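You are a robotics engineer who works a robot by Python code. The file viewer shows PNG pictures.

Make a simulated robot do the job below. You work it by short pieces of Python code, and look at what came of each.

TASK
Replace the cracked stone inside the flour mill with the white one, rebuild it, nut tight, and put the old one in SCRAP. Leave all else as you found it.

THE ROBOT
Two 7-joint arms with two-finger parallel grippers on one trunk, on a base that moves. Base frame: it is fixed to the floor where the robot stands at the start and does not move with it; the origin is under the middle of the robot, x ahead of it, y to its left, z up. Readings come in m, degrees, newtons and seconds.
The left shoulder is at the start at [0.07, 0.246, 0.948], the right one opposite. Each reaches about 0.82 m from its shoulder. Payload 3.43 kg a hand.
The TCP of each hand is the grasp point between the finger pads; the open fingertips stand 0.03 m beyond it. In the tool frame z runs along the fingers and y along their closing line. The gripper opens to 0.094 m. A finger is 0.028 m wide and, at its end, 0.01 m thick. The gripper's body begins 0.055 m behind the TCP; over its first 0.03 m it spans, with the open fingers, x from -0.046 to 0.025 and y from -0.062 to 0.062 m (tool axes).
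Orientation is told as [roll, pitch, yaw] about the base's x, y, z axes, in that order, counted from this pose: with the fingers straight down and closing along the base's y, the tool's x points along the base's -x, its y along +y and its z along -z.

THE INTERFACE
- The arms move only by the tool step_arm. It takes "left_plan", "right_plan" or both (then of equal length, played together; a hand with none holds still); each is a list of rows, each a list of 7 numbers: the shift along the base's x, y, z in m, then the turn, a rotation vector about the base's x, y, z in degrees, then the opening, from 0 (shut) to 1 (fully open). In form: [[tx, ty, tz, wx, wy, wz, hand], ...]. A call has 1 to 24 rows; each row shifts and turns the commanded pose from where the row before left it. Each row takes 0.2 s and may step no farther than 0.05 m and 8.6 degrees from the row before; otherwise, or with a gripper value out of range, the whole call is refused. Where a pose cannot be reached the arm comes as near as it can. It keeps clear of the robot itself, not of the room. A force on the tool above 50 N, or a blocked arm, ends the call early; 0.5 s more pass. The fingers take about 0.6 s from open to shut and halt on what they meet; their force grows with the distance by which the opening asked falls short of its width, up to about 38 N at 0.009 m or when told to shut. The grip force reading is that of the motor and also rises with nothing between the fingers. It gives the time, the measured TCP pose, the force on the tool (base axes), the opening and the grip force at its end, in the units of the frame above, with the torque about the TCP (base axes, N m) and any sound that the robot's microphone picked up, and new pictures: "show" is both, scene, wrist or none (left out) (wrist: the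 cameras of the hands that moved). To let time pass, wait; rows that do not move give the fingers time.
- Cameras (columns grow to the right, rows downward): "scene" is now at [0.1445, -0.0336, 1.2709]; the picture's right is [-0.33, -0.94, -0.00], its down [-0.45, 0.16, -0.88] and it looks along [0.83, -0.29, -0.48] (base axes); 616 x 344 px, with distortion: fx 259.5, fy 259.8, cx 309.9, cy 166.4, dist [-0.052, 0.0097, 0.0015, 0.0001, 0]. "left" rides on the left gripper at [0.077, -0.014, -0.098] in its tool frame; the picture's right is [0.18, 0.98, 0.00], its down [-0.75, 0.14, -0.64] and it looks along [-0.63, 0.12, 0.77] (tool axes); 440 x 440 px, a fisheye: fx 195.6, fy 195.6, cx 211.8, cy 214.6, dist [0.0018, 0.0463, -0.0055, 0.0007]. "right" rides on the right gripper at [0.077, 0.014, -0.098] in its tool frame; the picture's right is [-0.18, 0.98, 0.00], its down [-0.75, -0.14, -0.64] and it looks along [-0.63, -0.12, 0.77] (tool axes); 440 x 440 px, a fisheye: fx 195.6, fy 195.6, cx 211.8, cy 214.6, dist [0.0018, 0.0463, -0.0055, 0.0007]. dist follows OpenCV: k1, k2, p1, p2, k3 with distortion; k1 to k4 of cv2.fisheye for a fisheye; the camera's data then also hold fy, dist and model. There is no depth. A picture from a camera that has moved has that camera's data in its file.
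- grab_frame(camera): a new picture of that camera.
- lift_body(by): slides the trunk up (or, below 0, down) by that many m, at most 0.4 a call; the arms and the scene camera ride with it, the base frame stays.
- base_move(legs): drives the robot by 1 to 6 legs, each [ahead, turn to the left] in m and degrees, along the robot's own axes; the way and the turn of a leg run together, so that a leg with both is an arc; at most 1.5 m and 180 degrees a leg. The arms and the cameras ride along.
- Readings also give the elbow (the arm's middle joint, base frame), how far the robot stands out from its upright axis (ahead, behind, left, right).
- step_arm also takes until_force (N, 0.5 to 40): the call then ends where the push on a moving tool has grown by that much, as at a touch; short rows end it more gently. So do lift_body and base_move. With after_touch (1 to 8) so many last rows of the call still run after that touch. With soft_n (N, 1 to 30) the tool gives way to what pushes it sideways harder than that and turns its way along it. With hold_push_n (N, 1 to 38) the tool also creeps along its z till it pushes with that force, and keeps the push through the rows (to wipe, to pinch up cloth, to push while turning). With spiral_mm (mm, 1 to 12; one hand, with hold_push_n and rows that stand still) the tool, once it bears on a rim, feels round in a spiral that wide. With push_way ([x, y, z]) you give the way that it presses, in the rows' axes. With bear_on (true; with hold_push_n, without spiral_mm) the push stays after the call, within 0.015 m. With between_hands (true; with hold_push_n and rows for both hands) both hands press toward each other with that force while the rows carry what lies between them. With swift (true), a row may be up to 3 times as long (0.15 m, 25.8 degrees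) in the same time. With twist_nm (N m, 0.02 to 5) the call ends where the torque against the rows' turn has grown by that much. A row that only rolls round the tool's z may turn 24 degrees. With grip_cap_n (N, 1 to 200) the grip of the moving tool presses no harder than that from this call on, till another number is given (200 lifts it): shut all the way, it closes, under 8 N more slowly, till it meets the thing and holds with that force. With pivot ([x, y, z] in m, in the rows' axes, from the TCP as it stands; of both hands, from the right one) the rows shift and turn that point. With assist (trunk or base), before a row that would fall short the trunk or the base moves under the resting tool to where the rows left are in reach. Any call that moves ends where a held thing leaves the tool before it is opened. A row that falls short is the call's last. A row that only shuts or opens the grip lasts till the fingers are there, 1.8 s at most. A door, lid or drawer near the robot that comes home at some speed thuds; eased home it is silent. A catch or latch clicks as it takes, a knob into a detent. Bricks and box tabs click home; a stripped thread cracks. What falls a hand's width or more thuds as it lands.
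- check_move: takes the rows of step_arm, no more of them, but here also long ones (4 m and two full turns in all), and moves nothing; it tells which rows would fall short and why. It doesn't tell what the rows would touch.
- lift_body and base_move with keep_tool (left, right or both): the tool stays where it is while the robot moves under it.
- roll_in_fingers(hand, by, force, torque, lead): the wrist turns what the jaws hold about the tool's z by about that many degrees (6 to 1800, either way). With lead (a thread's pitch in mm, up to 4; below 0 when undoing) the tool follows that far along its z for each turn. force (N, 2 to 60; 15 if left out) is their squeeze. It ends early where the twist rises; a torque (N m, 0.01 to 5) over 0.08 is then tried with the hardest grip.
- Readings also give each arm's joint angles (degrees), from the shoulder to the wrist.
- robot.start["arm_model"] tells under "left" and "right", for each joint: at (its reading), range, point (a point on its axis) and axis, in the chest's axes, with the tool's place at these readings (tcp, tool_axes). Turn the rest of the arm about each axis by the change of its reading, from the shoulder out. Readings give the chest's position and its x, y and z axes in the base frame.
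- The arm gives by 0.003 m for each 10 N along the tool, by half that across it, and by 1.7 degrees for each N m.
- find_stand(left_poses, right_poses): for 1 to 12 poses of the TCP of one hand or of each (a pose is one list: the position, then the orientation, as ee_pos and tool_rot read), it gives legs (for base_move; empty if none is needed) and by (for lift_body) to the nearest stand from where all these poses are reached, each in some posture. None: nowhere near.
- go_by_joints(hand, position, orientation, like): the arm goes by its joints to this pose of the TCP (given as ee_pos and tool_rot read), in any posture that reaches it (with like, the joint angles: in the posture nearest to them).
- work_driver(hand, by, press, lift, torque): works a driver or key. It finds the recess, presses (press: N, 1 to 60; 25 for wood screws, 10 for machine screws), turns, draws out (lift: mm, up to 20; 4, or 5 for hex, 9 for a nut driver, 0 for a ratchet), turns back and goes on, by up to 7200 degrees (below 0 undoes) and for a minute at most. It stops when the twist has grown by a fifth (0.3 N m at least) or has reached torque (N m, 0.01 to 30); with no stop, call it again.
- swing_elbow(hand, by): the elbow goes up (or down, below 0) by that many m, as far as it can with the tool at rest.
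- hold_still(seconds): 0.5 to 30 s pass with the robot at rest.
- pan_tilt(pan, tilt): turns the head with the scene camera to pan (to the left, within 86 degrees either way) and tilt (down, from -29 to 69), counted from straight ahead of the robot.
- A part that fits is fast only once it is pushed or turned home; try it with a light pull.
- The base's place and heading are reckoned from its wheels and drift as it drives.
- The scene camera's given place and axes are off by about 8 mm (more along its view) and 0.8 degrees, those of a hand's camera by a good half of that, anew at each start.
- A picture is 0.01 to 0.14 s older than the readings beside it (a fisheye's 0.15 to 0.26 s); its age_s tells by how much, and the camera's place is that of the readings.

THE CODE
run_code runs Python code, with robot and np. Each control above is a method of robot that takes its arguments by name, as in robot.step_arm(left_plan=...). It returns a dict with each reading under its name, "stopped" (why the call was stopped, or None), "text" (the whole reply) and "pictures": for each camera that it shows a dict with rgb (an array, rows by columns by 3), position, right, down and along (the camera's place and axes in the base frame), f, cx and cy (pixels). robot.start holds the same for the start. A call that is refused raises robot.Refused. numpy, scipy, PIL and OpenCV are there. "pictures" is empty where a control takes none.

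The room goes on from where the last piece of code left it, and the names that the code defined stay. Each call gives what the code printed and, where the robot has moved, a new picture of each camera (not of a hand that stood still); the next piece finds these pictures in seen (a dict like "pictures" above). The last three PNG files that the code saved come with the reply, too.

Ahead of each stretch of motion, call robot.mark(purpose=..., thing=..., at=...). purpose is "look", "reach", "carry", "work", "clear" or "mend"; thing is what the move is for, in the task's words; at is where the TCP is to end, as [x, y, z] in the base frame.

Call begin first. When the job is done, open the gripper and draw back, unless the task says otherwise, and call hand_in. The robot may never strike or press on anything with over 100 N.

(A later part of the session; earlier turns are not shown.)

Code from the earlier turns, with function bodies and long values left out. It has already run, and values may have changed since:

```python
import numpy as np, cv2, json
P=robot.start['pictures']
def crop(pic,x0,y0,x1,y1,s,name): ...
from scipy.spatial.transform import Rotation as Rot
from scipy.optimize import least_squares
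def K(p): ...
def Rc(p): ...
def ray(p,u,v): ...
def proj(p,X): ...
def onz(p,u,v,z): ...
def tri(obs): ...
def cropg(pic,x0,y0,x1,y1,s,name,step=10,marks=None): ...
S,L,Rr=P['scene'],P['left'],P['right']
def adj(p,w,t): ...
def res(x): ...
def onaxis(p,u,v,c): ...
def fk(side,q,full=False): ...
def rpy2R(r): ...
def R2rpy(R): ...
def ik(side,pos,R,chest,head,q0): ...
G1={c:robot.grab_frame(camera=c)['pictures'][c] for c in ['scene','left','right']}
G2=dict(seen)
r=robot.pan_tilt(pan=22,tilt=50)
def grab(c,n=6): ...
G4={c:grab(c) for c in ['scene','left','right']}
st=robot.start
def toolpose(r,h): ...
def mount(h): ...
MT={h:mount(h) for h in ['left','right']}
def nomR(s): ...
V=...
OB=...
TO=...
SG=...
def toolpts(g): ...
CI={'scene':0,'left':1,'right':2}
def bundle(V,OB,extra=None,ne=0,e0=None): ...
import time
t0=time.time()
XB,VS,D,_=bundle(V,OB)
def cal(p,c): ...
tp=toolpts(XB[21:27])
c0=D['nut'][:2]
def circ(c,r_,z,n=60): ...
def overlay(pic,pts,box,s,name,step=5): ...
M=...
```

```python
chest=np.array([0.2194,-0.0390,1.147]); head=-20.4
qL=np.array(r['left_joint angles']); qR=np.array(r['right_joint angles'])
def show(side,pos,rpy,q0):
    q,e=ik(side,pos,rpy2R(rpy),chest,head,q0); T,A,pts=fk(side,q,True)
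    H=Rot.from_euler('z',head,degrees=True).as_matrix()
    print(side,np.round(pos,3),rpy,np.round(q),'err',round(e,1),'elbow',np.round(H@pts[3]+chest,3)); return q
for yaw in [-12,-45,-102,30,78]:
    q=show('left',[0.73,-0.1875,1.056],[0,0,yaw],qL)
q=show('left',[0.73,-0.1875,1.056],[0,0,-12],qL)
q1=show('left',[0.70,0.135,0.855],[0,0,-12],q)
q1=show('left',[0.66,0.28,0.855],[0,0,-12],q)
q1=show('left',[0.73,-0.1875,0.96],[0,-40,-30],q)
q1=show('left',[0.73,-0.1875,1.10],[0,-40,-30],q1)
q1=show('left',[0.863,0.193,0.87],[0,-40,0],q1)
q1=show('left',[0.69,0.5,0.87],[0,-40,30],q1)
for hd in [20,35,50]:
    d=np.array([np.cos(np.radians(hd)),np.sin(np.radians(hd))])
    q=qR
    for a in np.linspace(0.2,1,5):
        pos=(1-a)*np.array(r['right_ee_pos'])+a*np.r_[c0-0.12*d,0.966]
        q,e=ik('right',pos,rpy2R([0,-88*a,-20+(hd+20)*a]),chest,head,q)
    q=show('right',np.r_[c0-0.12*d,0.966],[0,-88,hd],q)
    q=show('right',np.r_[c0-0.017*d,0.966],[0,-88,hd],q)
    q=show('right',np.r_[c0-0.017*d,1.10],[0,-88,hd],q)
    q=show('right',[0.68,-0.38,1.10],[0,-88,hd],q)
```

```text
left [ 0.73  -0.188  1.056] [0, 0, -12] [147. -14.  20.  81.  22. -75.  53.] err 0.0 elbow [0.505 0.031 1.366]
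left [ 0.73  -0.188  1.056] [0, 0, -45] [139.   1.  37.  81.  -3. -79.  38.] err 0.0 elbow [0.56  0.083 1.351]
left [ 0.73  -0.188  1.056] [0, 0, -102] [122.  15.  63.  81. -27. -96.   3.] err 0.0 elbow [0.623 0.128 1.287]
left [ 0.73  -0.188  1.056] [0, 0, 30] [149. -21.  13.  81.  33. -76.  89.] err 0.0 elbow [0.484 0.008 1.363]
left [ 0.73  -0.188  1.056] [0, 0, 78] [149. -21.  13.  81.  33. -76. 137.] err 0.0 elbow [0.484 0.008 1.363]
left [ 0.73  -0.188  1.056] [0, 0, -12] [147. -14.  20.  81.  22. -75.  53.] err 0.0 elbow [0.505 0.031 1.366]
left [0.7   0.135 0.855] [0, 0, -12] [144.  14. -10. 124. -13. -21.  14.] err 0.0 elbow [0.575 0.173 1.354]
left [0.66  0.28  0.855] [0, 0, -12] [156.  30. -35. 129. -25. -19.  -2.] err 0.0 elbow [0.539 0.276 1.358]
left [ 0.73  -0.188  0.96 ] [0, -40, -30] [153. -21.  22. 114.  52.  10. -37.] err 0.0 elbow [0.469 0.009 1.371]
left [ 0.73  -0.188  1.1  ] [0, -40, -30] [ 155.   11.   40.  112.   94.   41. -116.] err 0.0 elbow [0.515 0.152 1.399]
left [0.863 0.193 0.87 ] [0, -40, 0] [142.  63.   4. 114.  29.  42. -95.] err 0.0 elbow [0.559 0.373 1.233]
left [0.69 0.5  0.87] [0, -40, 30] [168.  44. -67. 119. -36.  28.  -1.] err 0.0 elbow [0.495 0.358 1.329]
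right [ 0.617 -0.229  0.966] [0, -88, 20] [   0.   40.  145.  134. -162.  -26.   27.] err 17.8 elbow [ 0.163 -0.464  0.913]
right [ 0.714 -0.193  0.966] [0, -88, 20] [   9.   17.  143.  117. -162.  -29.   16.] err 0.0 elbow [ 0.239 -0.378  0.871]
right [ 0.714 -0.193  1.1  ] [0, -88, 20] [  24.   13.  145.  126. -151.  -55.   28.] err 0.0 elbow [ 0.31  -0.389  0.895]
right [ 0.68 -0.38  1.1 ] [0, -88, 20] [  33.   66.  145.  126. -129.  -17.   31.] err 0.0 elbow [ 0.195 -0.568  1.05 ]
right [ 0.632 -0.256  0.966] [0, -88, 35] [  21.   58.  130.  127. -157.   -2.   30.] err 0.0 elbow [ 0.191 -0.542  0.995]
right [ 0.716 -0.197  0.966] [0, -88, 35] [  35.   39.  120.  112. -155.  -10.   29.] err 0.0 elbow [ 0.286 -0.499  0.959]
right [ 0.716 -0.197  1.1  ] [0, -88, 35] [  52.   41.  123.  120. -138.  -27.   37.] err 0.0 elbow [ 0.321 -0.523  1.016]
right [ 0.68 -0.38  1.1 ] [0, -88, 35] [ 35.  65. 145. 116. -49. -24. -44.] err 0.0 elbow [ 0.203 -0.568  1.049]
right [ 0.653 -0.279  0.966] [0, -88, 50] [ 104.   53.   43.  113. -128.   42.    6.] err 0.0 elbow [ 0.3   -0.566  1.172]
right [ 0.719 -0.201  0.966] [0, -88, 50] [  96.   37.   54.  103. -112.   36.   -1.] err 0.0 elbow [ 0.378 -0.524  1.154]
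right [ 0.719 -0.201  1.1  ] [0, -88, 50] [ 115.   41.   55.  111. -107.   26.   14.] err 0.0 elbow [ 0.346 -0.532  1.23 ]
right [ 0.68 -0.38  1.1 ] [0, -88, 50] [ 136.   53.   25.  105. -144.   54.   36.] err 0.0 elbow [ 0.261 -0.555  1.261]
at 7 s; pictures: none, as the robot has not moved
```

```python
from scipy.spatial.transform import Slerp
from scipy.ndimage import gaussian_filter1d
CMD={'left':[np.array([0.6965,-0.1452,1.3732]),rpy2R([0,-.1,-20.45]),1.0],'right':[np.array([0.4590,-0.5055,1.3067]),rpy2R([0,-.1,-20.2]),1.0]}
def plan(h,wps,v=0.035,w=7.0,smooth=0.0,n=None,ease=True):
    """wps: list of (pos, rpy or R or None, opening or None); rows along a rounded path"""
    p,R,g=CMD[h]; Ps=[p];Rs=[R];Gs=[g]
    for pos,o_,gg in wps:
        Ps.append(Ps[-1] if pos is None else np.array(pos,float))
        Rs.append(Rs[-1] if o_ is None else (np.array(o_) if np.ndim(o_)==2 else rpy2R(o_))); Gs.append(Gs[-1] if gg is None else gg)
    cost=[max(np.linalg.norm(Ps[i+1]-Ps[i])/v,np.degrees(Rot.from_matrix(Rs[i+1]@Rs[i].T).magnitude())/w,1e-3) for i in range(len(wps))]
    s=np.r_[0,np.cumsum(cost)]; tot=s[-1]
    N=n or int(np.ceil(tot+(1.5 if ease else 0)))
    vel=np.ones(N)
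    if ease and N>=3:
        vel[0]=0.5; vel[-1]=0.35
        if N>=5: vel[-2]=0.75
    u=np.cumsum(vel)/vel.sum()*tot; u[-1]=tot
    ss=np.linspace(0,tot,600); PP=np.stack([np.interp(ss,s,np.array(Ps)[:,k]) for k in range(3)],1)
    if smooth>0:
        sg=smooth/tot*600; m=int(4*sg)+1; m=min(m,598)
        E=np.vstack([2*PP[0]-PP[m:0:-1],PP,2*PP[-1]-PP[-2:-m-2:-1]]); PP=gaussian_filter1d(E,sg,axis=0)[m:m+600]; PP[-1]=Ps[-1]
    sl=Slerp(s,Rot.from_matrix(Rs)); rows=[]; pp,RR=p,R
    for x in u:
        x=min(x,tot); q=np.array([np.interp(x,ss,PP[:,k]) for k in range(3)]); Q=sl(x).as_matrix()
        rows.append([float(a) for a in np.r_[q-pp,np.degrees(Rot.from_matrix(Q@RR.T).as_rotvec()),np.interp(x,s,Gs)]]); pp,RR=q,Q
    return rows
def brief(r,hs=('left','right')):
    print('t',r['t'],'stopped:',r['stopped'])
    for h in hs:
        print(' ',h,r[h+'_ee_pos'],r[h+'_tool_rot'],'F',r[h+'_wrist_force'],'T',r[h+'_ft_torque'],'gap',r[h+'_finger_gap'],'gf',r[h+'_grasp_force'],'q',r[h+'_joint angles'])
        print('    cmd',CMD[h][0],np.round(R2rpy(CMD[h][1]),1),'diff mm',np.round((np.array(r[h+'_ee_pos'])-CMD[h][0])*1000,1))
    known=('t:','left_','right_','trunk travel','robot x','stands out','chest ','head pan')
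    for l in r['text'].split('\n'):
        if not l.startswith(known) or 'mean' in l: print('  |',l)
def sync(r,h):
    CMD[h][0]=np.array(r[h+'_ee_pos'],float); CMD[h][1]=rpy2R(r[h+'_tool_rot'])
LOG=[]
def go(left=None,right=None,quiet=False,**kw):
    global last
    pl={h:x for h,x in [('left',left),('right',right)] if x is not None}
    N=max(len(x) for x in pl.values())
    for h in pl: pl[h]=pl[h]+[[0,0,0,0,0,0,pl[h][-1][6]]]*(N-len(pl[h]))
    for i in range(0,N,24):
        r=robot.step_arm(**{h+'_plan':x[i:i+24] for h,x in pl.items()},**kw); last=r
        for h,x in pl.items():
            for row in x[i:i+24]:
                CMD[h][0]=CMD[h][0]+row[:3]; CMD[h][1]=Rot.from_rotvec(np.radians(row[3:6])).as_matrix()@CMD[h][1]; CMD[h][2]=row[6]
        if r['stopped']:
            print('STOPPED',r['stopped'])
            for h in pl: sync(r,h)
            break
    for h in pl: LOG.append((h,CMD[h][0].copy(),np.array(r[h+'_ee_pos'])))
    if not quiet: brief(r,tuple(pl))
    return r
def chk(left=None,right=None):
    kw={h+'_plan':x for h,x in [('left',left),('right',right)] if x is not None}
    print(robot.check_move(**kw)['text'])
rows=plan('left',[([c0[0],c0[1],1.105],[0,0,-45],0.55)])
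print(len(rows)); chk(left=rows)
robot.mark(purpose="reach",thing="nut",at=[float(c0[0]),float(c0[1]),1.056])
r=go(left=rows)
H1=grab('left'); H1s=grab('scene')
overlay(cal(H1,'left'),M,(110,70,310,270),5,'a.png',step=10)
```

```text
10
every row is in reach
t 9.8 stopped: None
  left [0.7325, -0.1881, 1.104] [-0.1, 0.3, -44.9] F [0.1, 0.0, -0.6] T [0.01, 0.02, -0.03] gap 0.0519 gf 0.0 q [144.4, -1.9, 33.7, 76.5, 7.1, -86.8, 35.8]
    cmd [ 0.7298 -0.1875  1.105 ] [  0.   0. -45.] diff mm [ 2.7 -0.6 -1. ]
  | left joints allow a turn about the tool's z of: [280.0, -90.0]
at 10 s; pictures: scene, left, a.png
```

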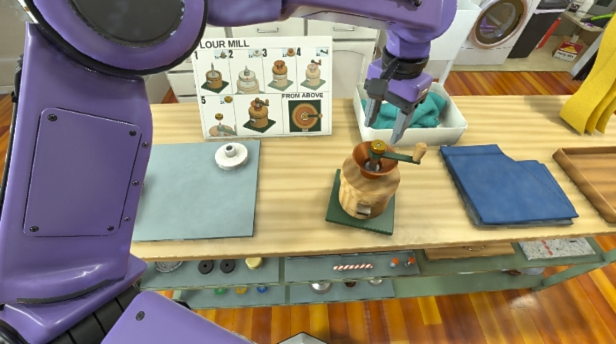

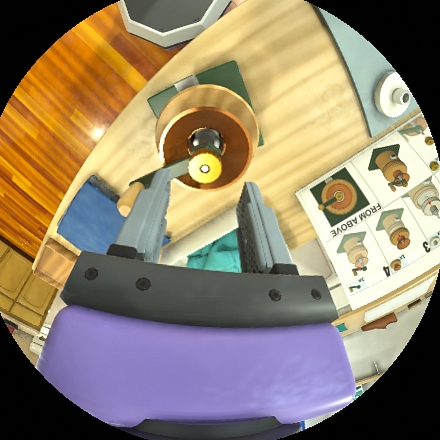

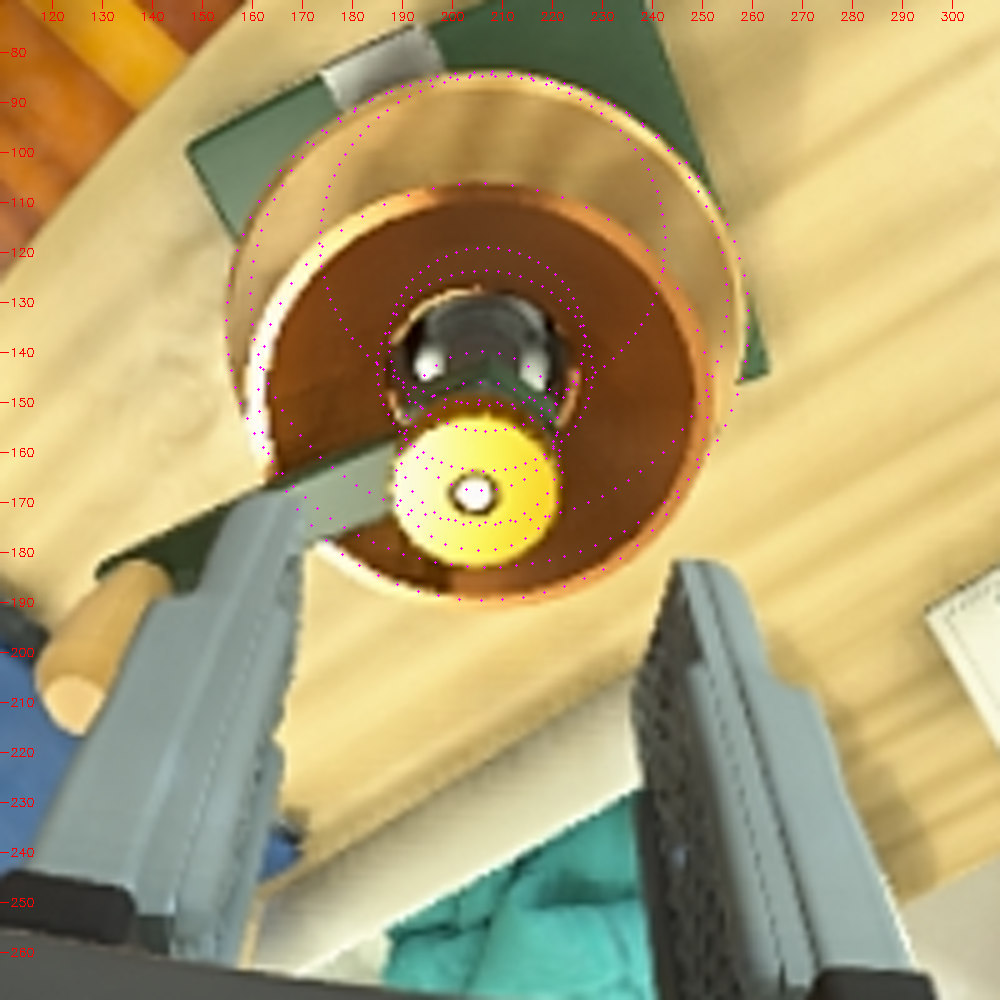

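```python
def tool_from_cam(p,h):
    A=Rc(p)@Rc(MT[h]).T; return p['position']-A@MT[h]['position'],A
def fkw(r,h):
    T,A=fk(h,r[h+'_joint angles']); C=np.array(r['chest axes']).T
    return C@T+np.array(r['chest position']),C@A
T,A=tool_from_cam(H1,'left'); print('from cam',T,R2rpy(A)); Tf,Af=fkw(r,'left'); print('fk',Tf,R2rpy(Af))
p=cal(H1,'left')
for z in [1.035,1.037,1.039]:
    X=onz(p,204.4,168.1,z); print(z,X,'tool',A.T@(X-T))
# rim radii check
for n,uvs,z in [('nut',[(187.9,167),(221.3,168),(204.5,183),(204.5,152.7)],1.036),('hop',[(158.3,147),(252.5,148),(206,106),(206,190.3)],1.001)]:
    print(n,[np.round(onz(p,*uv,z)[:2]-c0,4) for uv in uvs],[round(float(np.linalg.norm(onz(p,*uv,z)[:2]-c0)),4) for uv in uvs])
overlay(cal(H1s,'scene'),np.array([T+A@np.array([a,s*0.026,0.03]) for a in(-.013,.013) for s in(-1,1)]),(345,85,435,175),10,'a.png')
```

```text
from cam [ 0.7324 -0.1881  1.1047] [  0.0134   0.295  -44.9354]
fk [ 0.7317 -0.187   1.1047] [ -0.0878   0.2578 -44.8462]
1.035 [ 0.7321 -0.1902  1.035 ] tool [-0.0017 -0.0017  0.0697]
1.037 [ 0.7314 -0.1896  1.037 ] tool [-0.0007 -0.0018  0.0677]
1.039 [ 0.7306 -0.189   1.039 ] tool [ 0.0003 -0.0019  0.0657]
nut [array([-0.0077, -0.0139]), array([0.0106, 0.0103]), array([ 0.0148, -0.0115]), array([-0.0103,  0.0065])] [0.0159, 0.0147, 0.0187, 0.0122]
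hop [array([-0.0345, -0.0379]), array([0.024 , 0.0432]), array([-0.0394,  0.0278]), array([ 0.0399, -0.0285])] [0.0512, 0.0494, 0.0483, 0.049]
at 10 s; pictures: a.png
```

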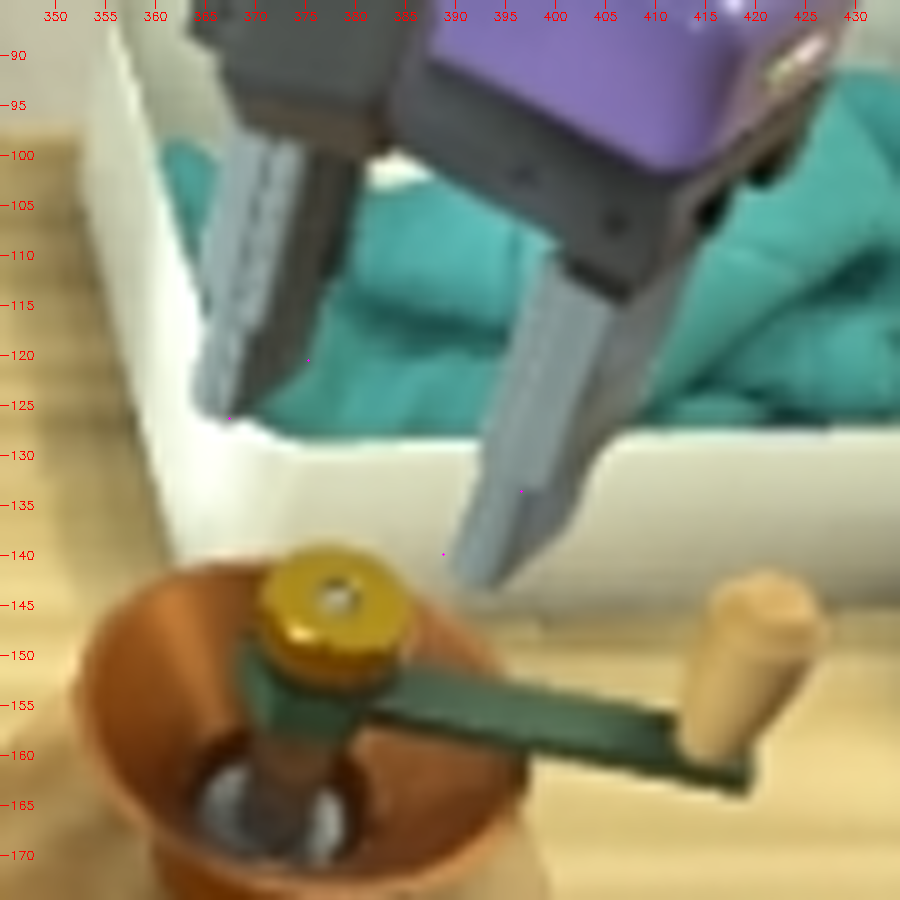

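```python
CMD['left'][0]=np.array([0.7322,-0.1878,1.1045]); CMD['left'][1]=rpy2R([-0.05,0.28,-44.9])
r=go(left=plan('left',[([0.7308,-0.1892,1.0585],[0,0,-45],0.46)],v=0.018))
H2=grab('left'); H2s=grab('scene')
def est(r,p,h):
    T,A=tool_from_cam(p,h); Tf,Af=fkw(r,h); Tr,Ar=toolpose(r,h)
    return (T+Tr+Tf)/3,Rot.from_matrix([A,Af,Ar]).mean().as_matrix()
T,A=est(r,H2,'left'); print(T,R2rpy(A))
cropg(H2,140,110,280,250,7,'a.png',step=10)
cropg(H2s,345,105,435,175,11,'b.png',step=5)
```

```text
t 11.2 stopped: None
  left [0.7285, -0.1904, 1.0587] [0.1, -0.3, -44.8] F [0.6, 0.9, -0.2] T [0.03, 0.0, 0.0] gap 0.044 gf 0.2 q [142.3, -2.8, 32.4, 80.9, 3.1, -77.7, 33.4]
    cmd [ 0.7308 -0.1892  1.0585] [  0.   0. -45.] diff mm [-2.3 -1.2  0.2]
  | left joints allow a turn about the tool's z of: [280.0, -80.0]
[ 0.7287 -0.1896  1.059 ] [ -0.0166  -0.3027 -44.851 ]
at 11 s; pictures: scene, left, a.png, b.png
```

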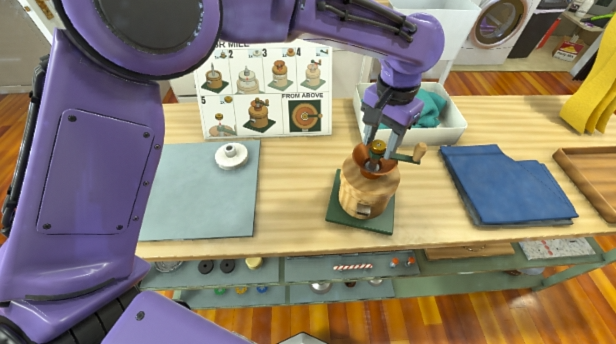

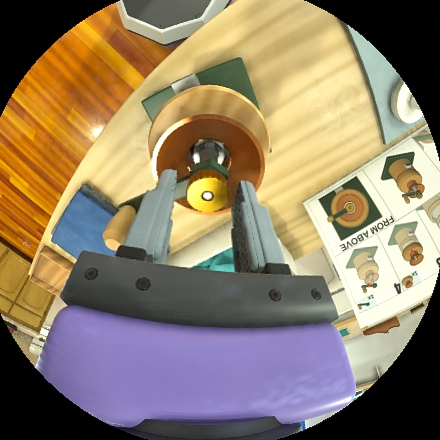

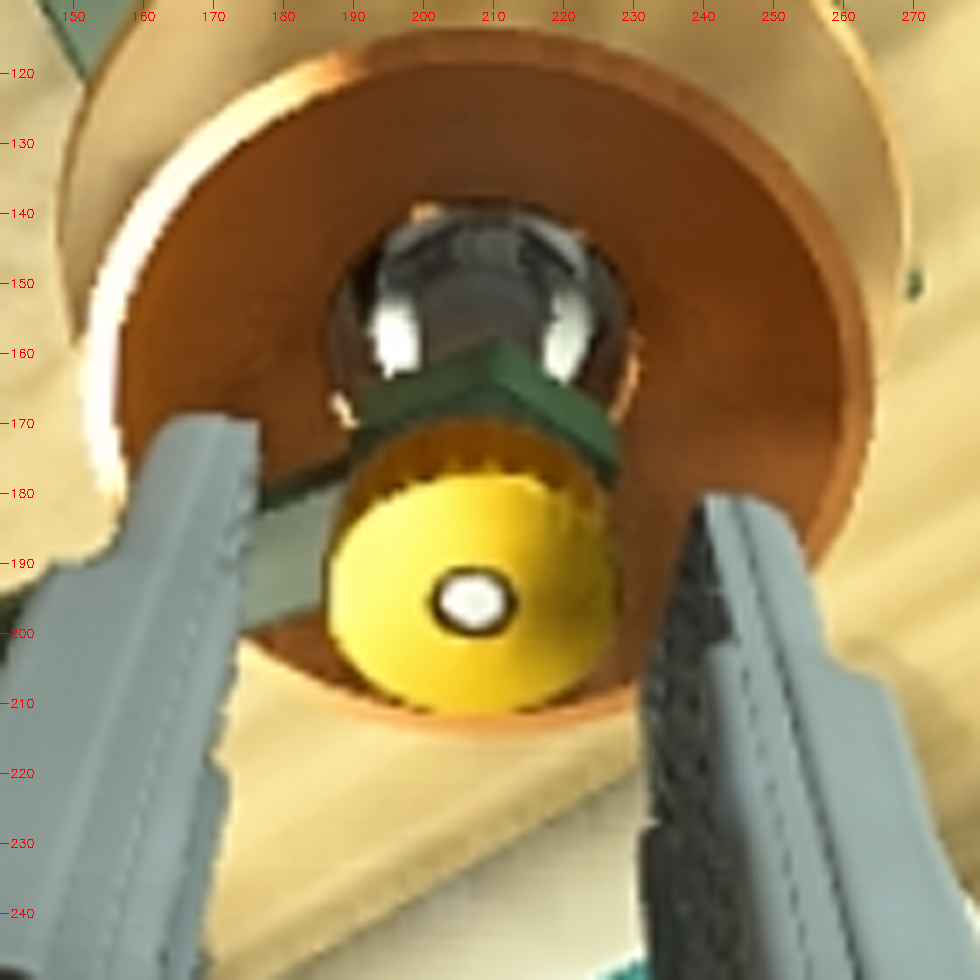

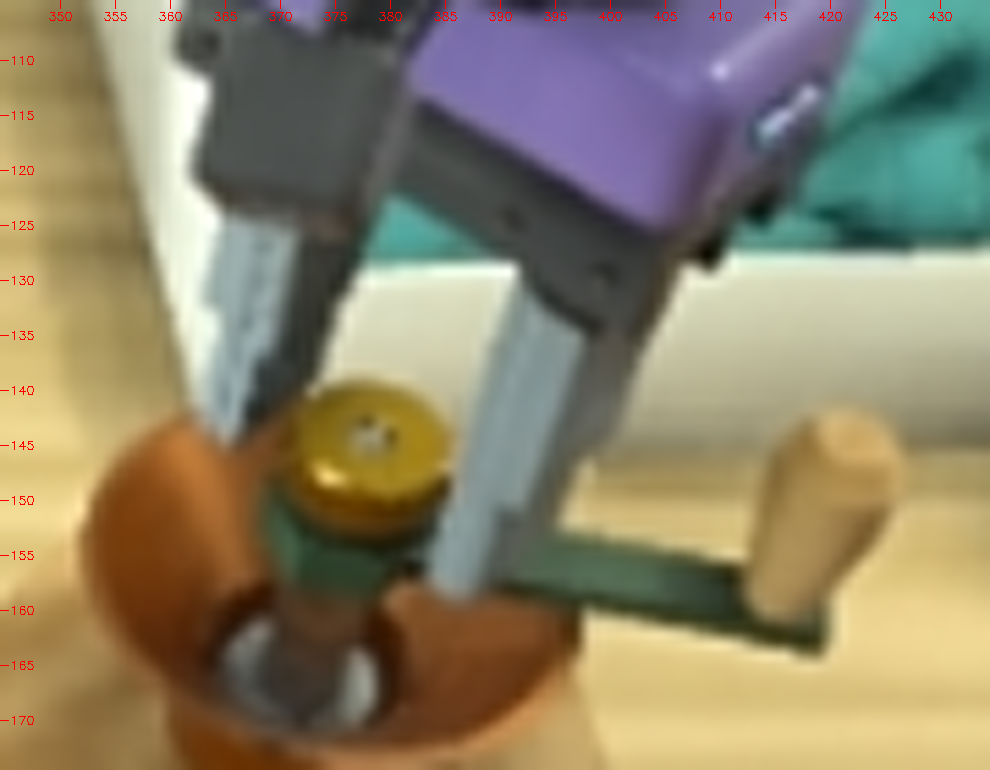

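```python
def campic(p,h,T,A):
    q=dict(p); R=A@Rc(MT[h]); q['position']=T+A@MT[h]['position']; q['right'],q['down'],q['along']=R.T
    return cal(q,h)
T1,A1=np.array([0.7322,-0.1878,1.1045]),rpy2R([-0.05,0.28,-44.9]); T2,A2=T,A
p1=campic(H1,'left',T1,A1); p2=campic(H2,'left',T2,A2)
print(tri([(p1,204.4,168.1),(p2,207.1,195.5)]))
print(tri([(p1,204.4,168.1),(p2,207.1,195.5),(VS['S4'],378.2,144.4),(VS['R4'],377.7,164.3)]))
for z in [1.035,1.037,1.039]:
    X=onz(p2,207.1,195.5,z); print(z,X,'tool',A2.T@(X-T2))
def fitc(p,uvs,z):
    Q=np.array([onz(p,*uv,z)[:2] for uv in uvs]); o=least_squares(lambda x:np.linalg.norm(Q-x[:2],axis=1)-x[2],np.r_[Q.mean(0),.02]); return o.x,np.abs(o.fun).max()
nutuv=[(186.2,195),(228.3,196),(207,177),(207,212),(192,182),(222,182),(192,207),(222,207)]
hopuv=[(151.2,166),(264.7,166),(208,113.6),(208,214.5),(190,116),(240,123.5),(170,126.5),(254,190),(230,211)]
for z in [1.035,1.037,1.039]: print(z,fitc(p2,nutuv,z))
for z in [.998,1.001,1.004]: print(z,fitc(p2,hopuv,z))
for z in [1.022,1.024,1.026]: print(z,[onz(p2,*uv,z)[:2] for uv in [(210,165),(227.7,178),(190,175.5)]])
```

```text
(array([ 0.7354, -0.1929,  1.0256]), [array([-0.1,  0. ]), array([ 0.1, -0. ])])
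(array([ 0.7288, -0.1876,  1.0389]), [array([-0. , -1.9]), array([0.6, 0.9]), array([ 0.2, -0.5]), array([-0.2,  0. ])])
1.035 [ 0.7301 -0.1891  1.035 ] tool [-0.0006  0.0013  0.024 ]
1.037 [ 0.729  -0.1883  1.037 ] tool [0.0008 0.0012 0.022 ]
1.039 [ 0.7279 -0.1875  1.039 ] tool [0.0021 0.001  0.02  ]
1.035 (array([ 0.7302, -0.1892,  0.0152]), np.float64(0.00021267142355195674))
1.037 (array([ 0.7291, -0.1883,  0.015 ]), np.float64(0.00020899581273847896))
1.039 (array([ 0.728 , -0.1875,  0.0147]), np.float64(0.0002053202019352239))
0.998 (array([ 0.7289, -0.189 ,  0.0497]), np.float64(0.001665122895748744))
1.001 (array([ 0.7277, -0.1881,  0.0488]), np.float64(0.0016324136364246275))
1.004 (array([ 0.7265, -0.1872,  0.0478]), np.float64(0.0015997043769258104))
1.022 [array([ 0.7166, -0.1772]), array([ 0.733 , -0.1724]), array([ 0.7151, -0.1944])]
1.024 [array([ 0.7158, -0.1767]), array([ 0.732, -0.172]), array([ 0.7144, -0.1936])]
1.026 [array([ 0.715 , -0.1761]), array([ 0.7309, -0.1715]), array([ 0.7136, -0.1928])]
at 11 s; pictures: none, as the robot has not moved
```

```python
CMD['left'][0]=np.array([0.7286,-0.1893,1.059]); CMD['left'][1]=rpy2R([0,-0.28,-44.9])
rows=plan('left',[([0.7292,-0.1884,1.058],[0,0,-45],0.36)],n=1)+[[0,0,0,0,0,0,0.0]]
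r=go(left=rows)
robot.mark(purpose="work",thing="nut",at=[0.7292,-0.1884,1.058])
r=go(left=[[0,0,0,0,0,3,0]]*6,twist_nm=1.0)
H3=grab('left',3); H3s=grab('scene',3)
cropg(H3,110,70,310,270,5,'a.png',step=10)
overlay(cal(H3s,'scene'),np.array([D[k] for k in ['pNR','pNL','pFL','knob']]),(320,120,435,240),8,'b.png')
```

```text
t 12.2 stopped: None
  left [0.7313, -0.1887, 1.0595] [0.1, -0.3, -45.2] F [0.8, -2.0, 2.9] T [-0.05, 0.04, -0.02] gap 0.0288 gf 37.9 q [142.2, -2.7, 32.3, 80.8, 3.0, -77.8, 33.1]
    cmd [ 0.7292 -0.1884  1.058 ] [  0.   0. -45.] diff mm [ 2.1 -0.3  1.5]
  | left joints allow a turn about the tool's z of: [280.0, -80.0]
t 13.9 stopped: None
  left [0.7316, -0.1884, 1.0595] [0.1, -0.2, -27.1] F [0.0, 0.1, 2.8] T [-0.01, 0.03, 0.0] gap 0.0288 gf 37.7 q [143.5, -5.2, 29.4, 80.7, 7.0, -77.0, 48.3]
    cmd [ 0.7292 -0.1884  1.058 ] [  0.   0. -27.] diff mm [2.4 0.  1.5]
  | left joints allow a turn about the tool's z of: [300.0, -60.0]
at 14 s; pictures: scene, left, a.png, b.png
```

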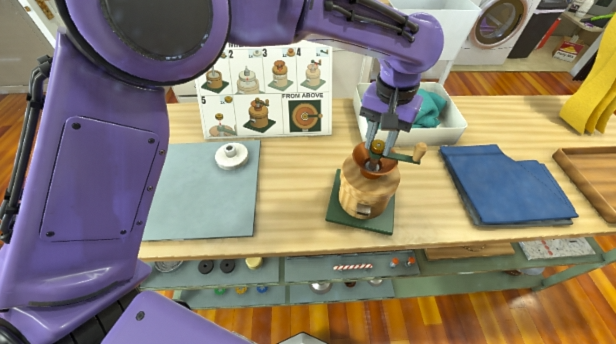

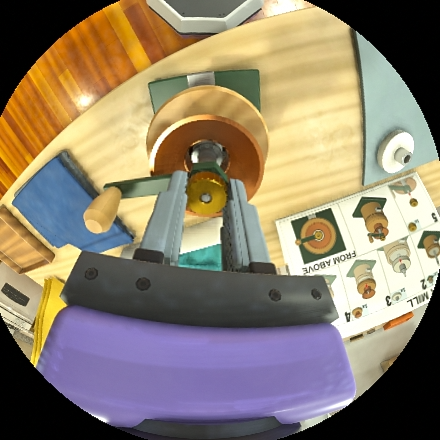

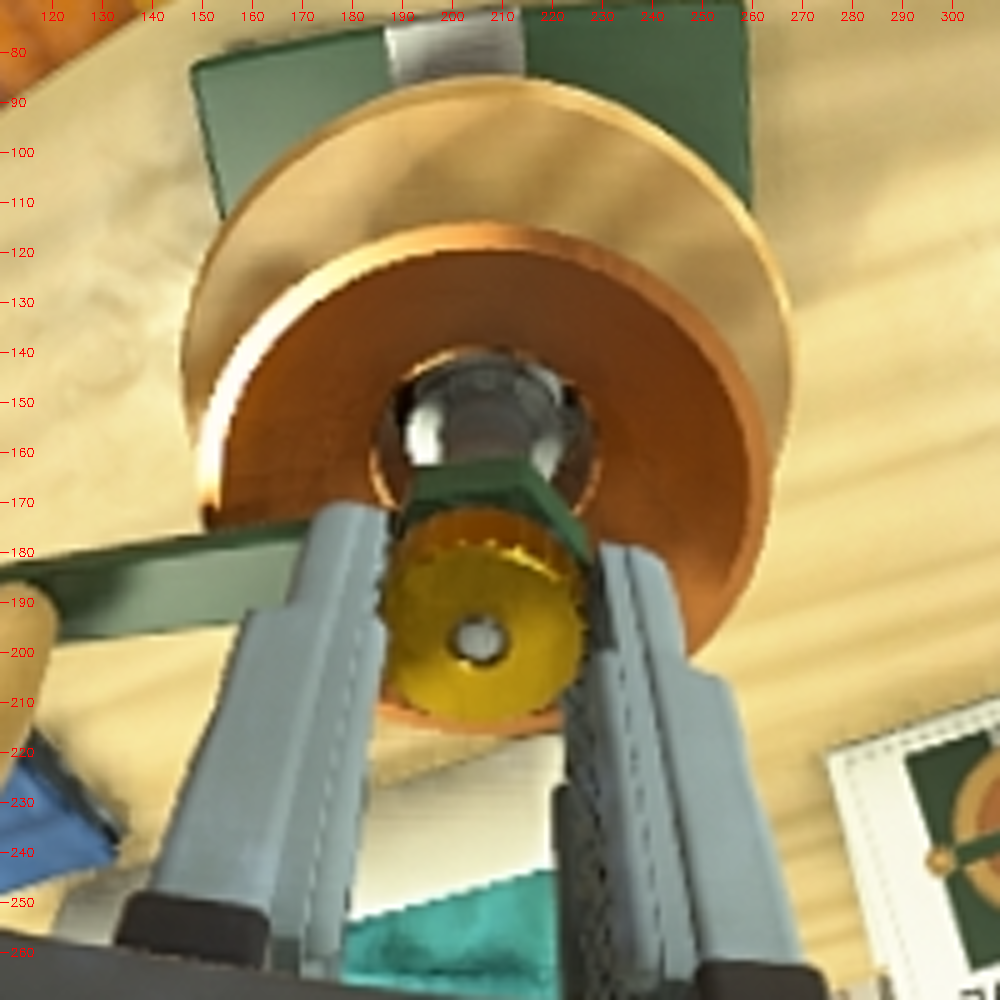

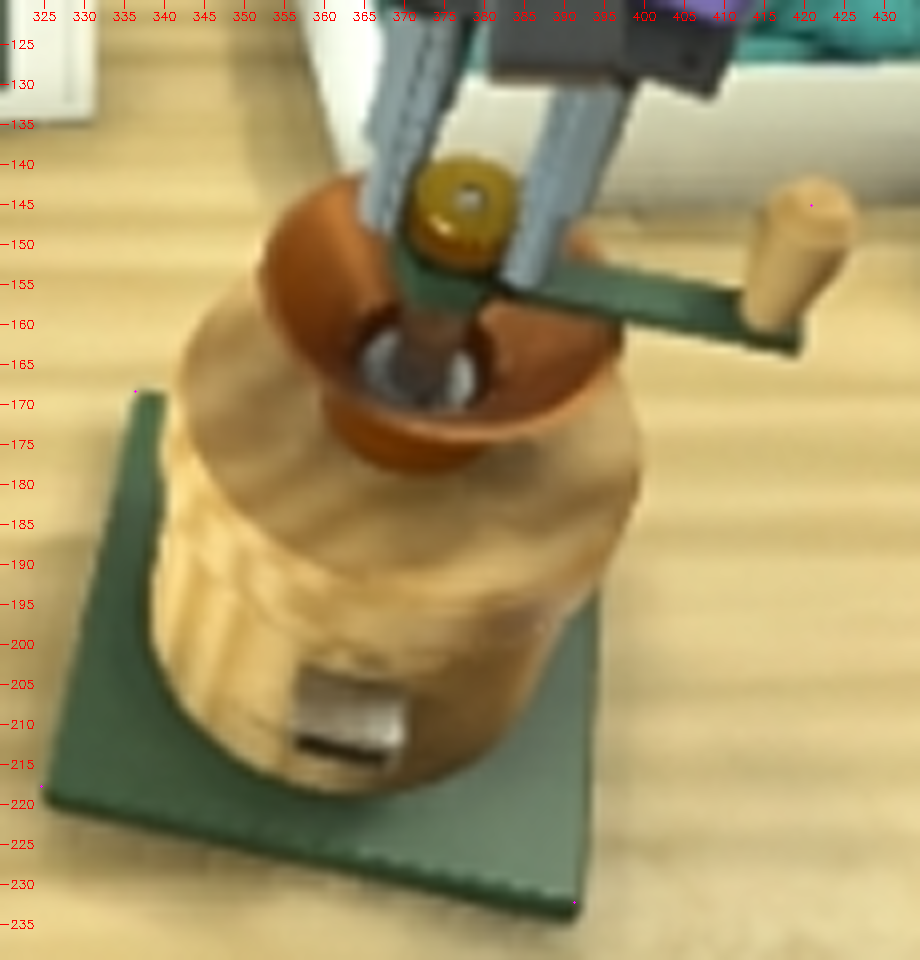

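```python
r=robot.roll_in_fingers(hand='left',by=-720,lead=-1.0,force=20); last=r
brief(r,('left',))
H4=grab('left',3); H4s=grab('scene',3)
cropg(H4,140,110,280,250,7,'a.png',step=10)
cropg(H4s,345,105,435,175,11,'b.png',step=5)
```

```text
t 75.0 stopped: None
  left [0.7294, -0.1876, 1.0593] [-0.2, -0.1, -27.8] F [-0.4, -0.8, -0.6] T [0.0, -0.02, -0.03] gap 0.0453 gf 0.0 q [128.6, 12.0, 54.6, 81.2, -20.7, -89.8, 70.5]
    cmd [ 0.7292 -0.1884  1.058 ] [  0.   0. -27.] diff mm [0.2 0.8 1.3]
  | left_mean force: [0.03, 0.12, 0.1]
  | right_mean force: [0.18, -0.23, 0.21]
  | fingers rolled: -720.0
  | strokes: 5
at 75 s; pictures: scene, left, a.png, b.png
```

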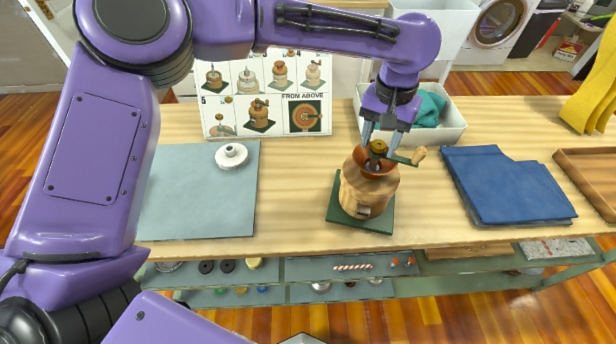

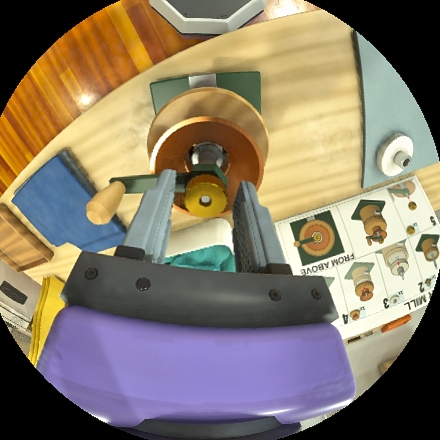

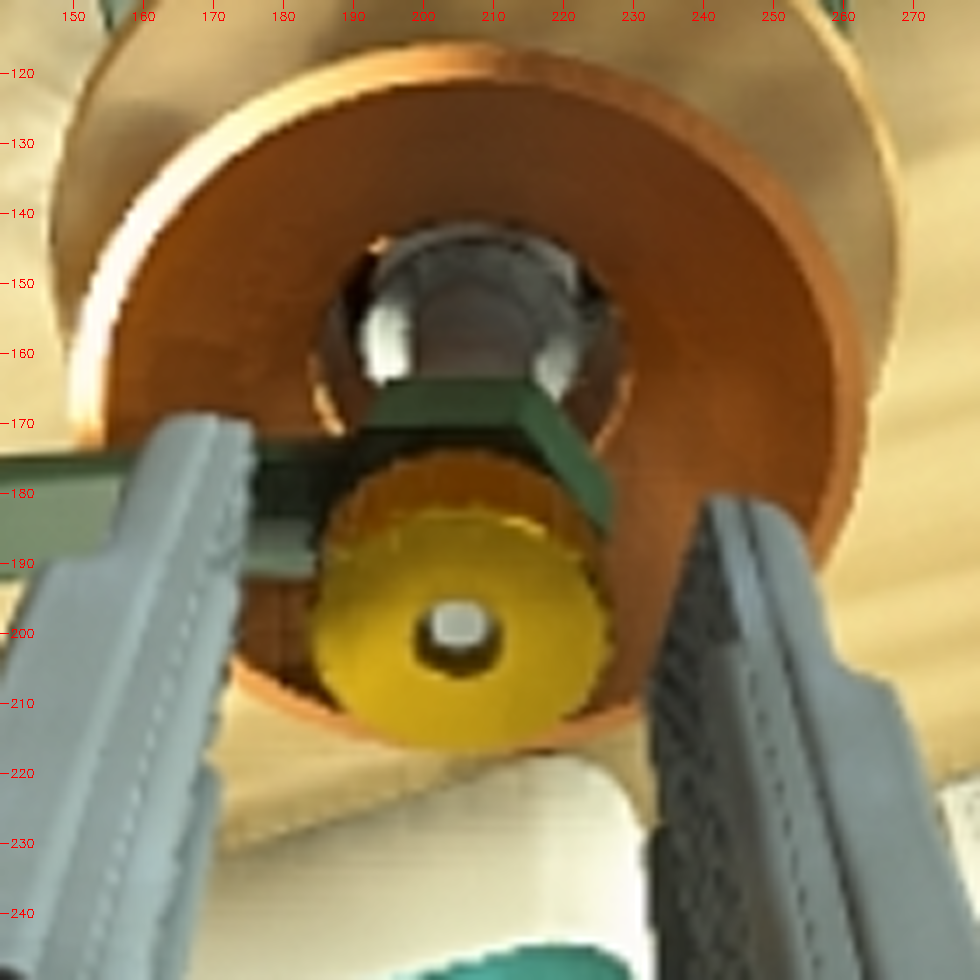

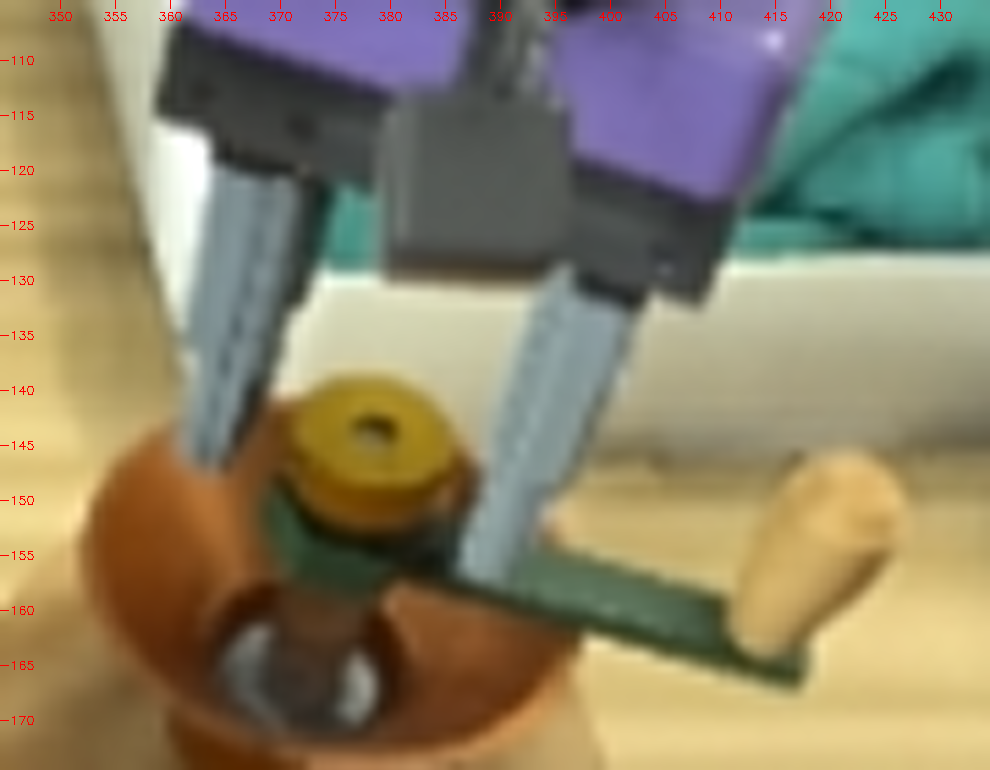

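```python
r=robot.roll_in_fingers(hand='left',by=-1800,lead=-1.25,force=20); last=r
brief(r,('left',))
H5=grab('left',3); H5s=grab('scene',3)
cropg(H5,140,110,280,250,7,'a.png',step=10)
cropg(H5s,345,105,435,175,11,'b.png',step=5)
```

```text
t 136.6 stopped: None
  left [0.7292, -0.1874, 1.064] [-0.4, 0.6, 82.3] F [0.0, 0.4, 0.3] T [-0.02, -0.02, 0.02] gap 0.0452 gf 0.0 q [143.3, -3.1, 31.5, 81.4, 4.3, -77.2, 159.6]
    cmd [ 0.7292 -0.1884  1.058 ] [  0.   0. -27.] diff mm [0. 1. 6.]
  | left_mean force: [0.1, 0.14, 0.11]
  | right_mean force: [-0.1, 0.06, 0.03]
  | fingers rolled: -831.0
  | strokes: 6
at 137 s; pictures: scene, left, a.png, b.png
```

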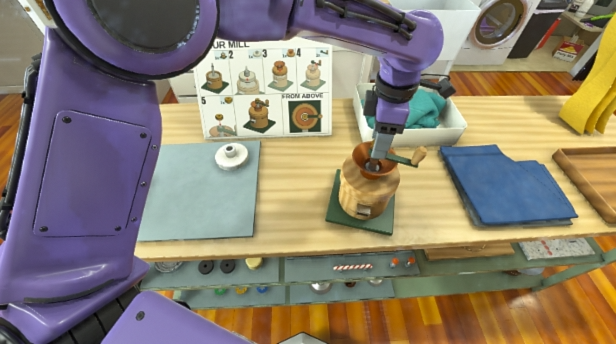

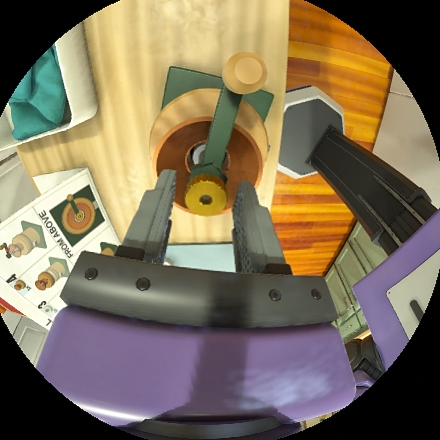

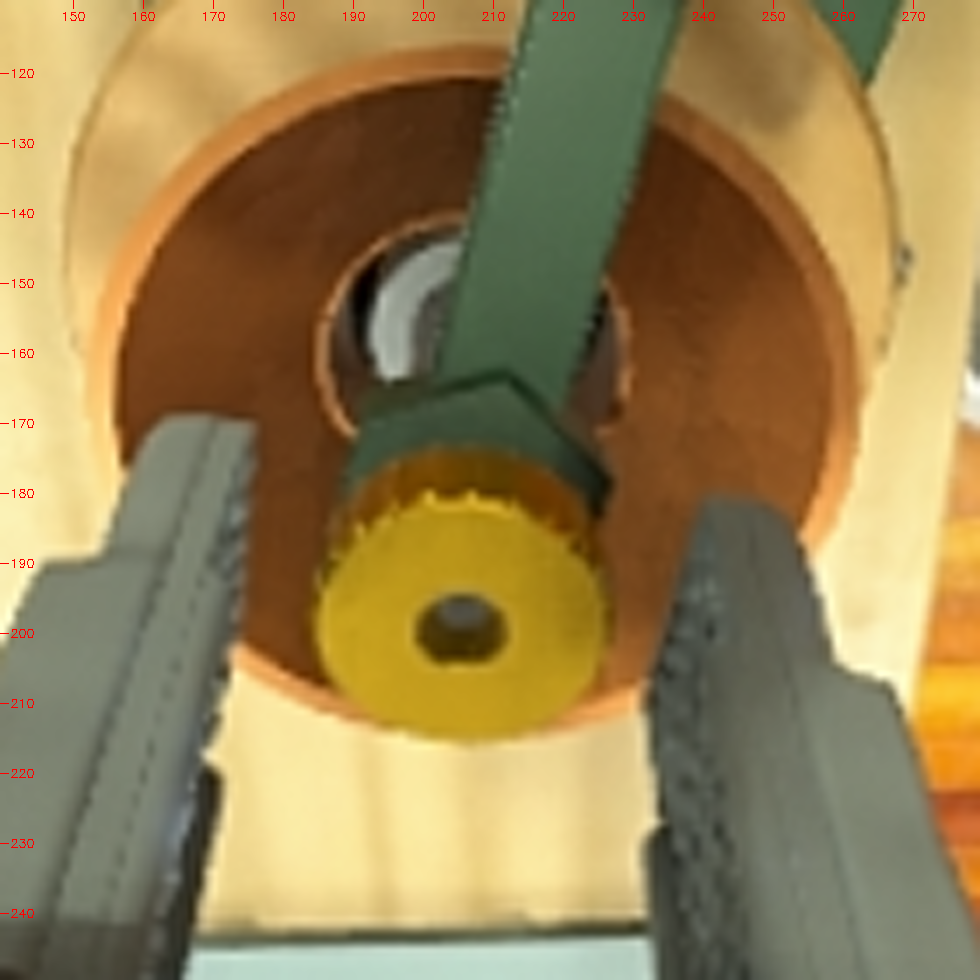

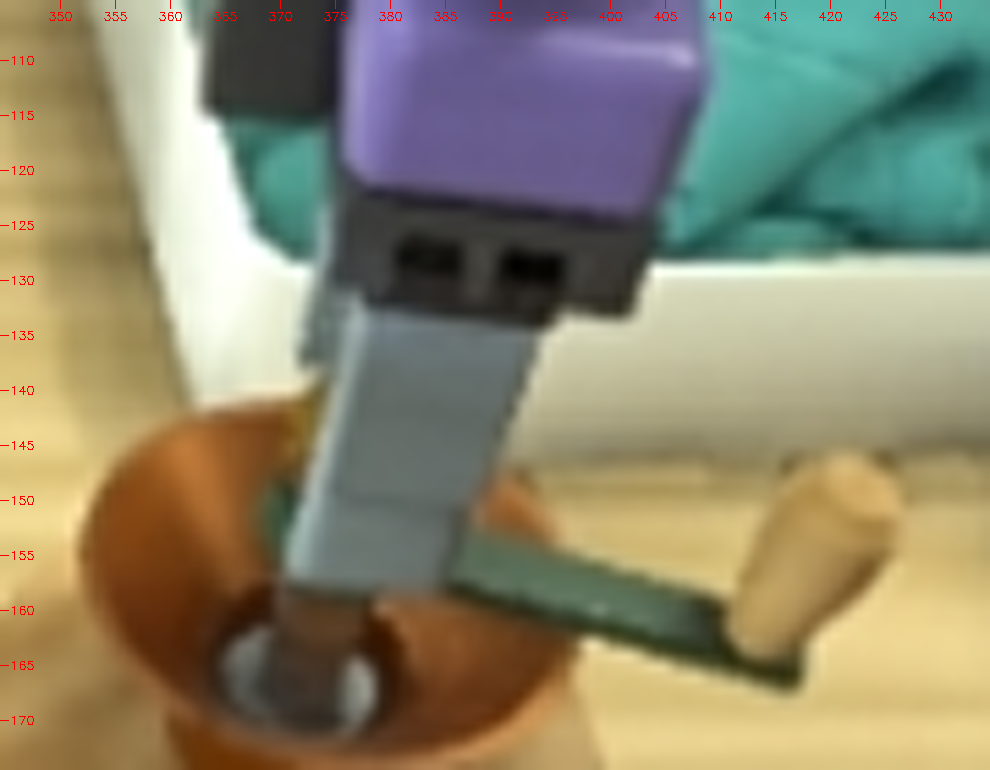

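```python
print(r['text'][-400:]); print([k for k in r])
r=robot.roll_in_fingers(hand='left',by=-1800,lead=-1.25,force=20); last=r
brief(r,('left',))
H6=grab('left',3); H6s=grab('scene',3)
cropg(H6,140,110,280,250,7,'a.png',step=10)
cropg(H6s,345,105,435,175,11,'b.png',step=5)
```

```text
, 46.8, 90.6, 21.1, -160.8, 99.9]
right_elbow: [0.1712, -0.5249, 1.3255]
trunk travel left (down, up): [-0.728, 0.112]
robot x, y, heading: [0.222, -0.0399, -20.3]
stands out: [0.587, 0.272, 0.309, 0.548]
chest position: [0.2194, -0.0399, 1.1493]
chest axes: [[0.9371, -0.3492, -0.0001], [0.3492, 0.9371, 0.0002], [0.0001, -0.0002, 1.0]]
head pan, tilt: [21.9, 49.9]
fingers rolled: -831.0
strokes: 6
['stopped', 'text', 't', 'left_ee_pos', 'left_tool_rot', 'left_wrist_force', 'left_mean force', 'left_ft_torque', 'left_finger_gap', 'left_grasp_force', 'left_joint angles', 'left_elbow', 'right_ee_pos', 'right_tool_rot', 'right_wrist_force', 'right_mean force', 'right_ft_torque', 'right_finger_gap', 'right_grasp_force', 'right_joint angles', 'right_elbow', 'trunk travel left (down, up)', 'robot x, y, heading', 'stands out', 'chest position', 'chest axes', 'head pan, tilt', 'fingers rolled', 'strokes', 'pictures']
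t 171.9 stopped: it has come off its thread and is still held
  left [0.7308, -0.1865, 1.0697] [-0.2, 0.4, 82.0] F [-0.8, 0.5, -1.2] T [0.05, 0.0, -0.01] gap 0.0289 gf 29.8 q [143.4, -2.9, 31.7, 80.8, 4.7, -78.5, 159.6]
    cmd [ 0.7292 -0.1884  1.058 ] [  0.   0. -27.] diff mm [ 1.6  1.9 11.7]
  | fingers rolled: -360.0
  | strokes: 4
  | stopped: it has come off its thread and is still held
at 172 s; pictures: scene, left, a.png, b.png
```

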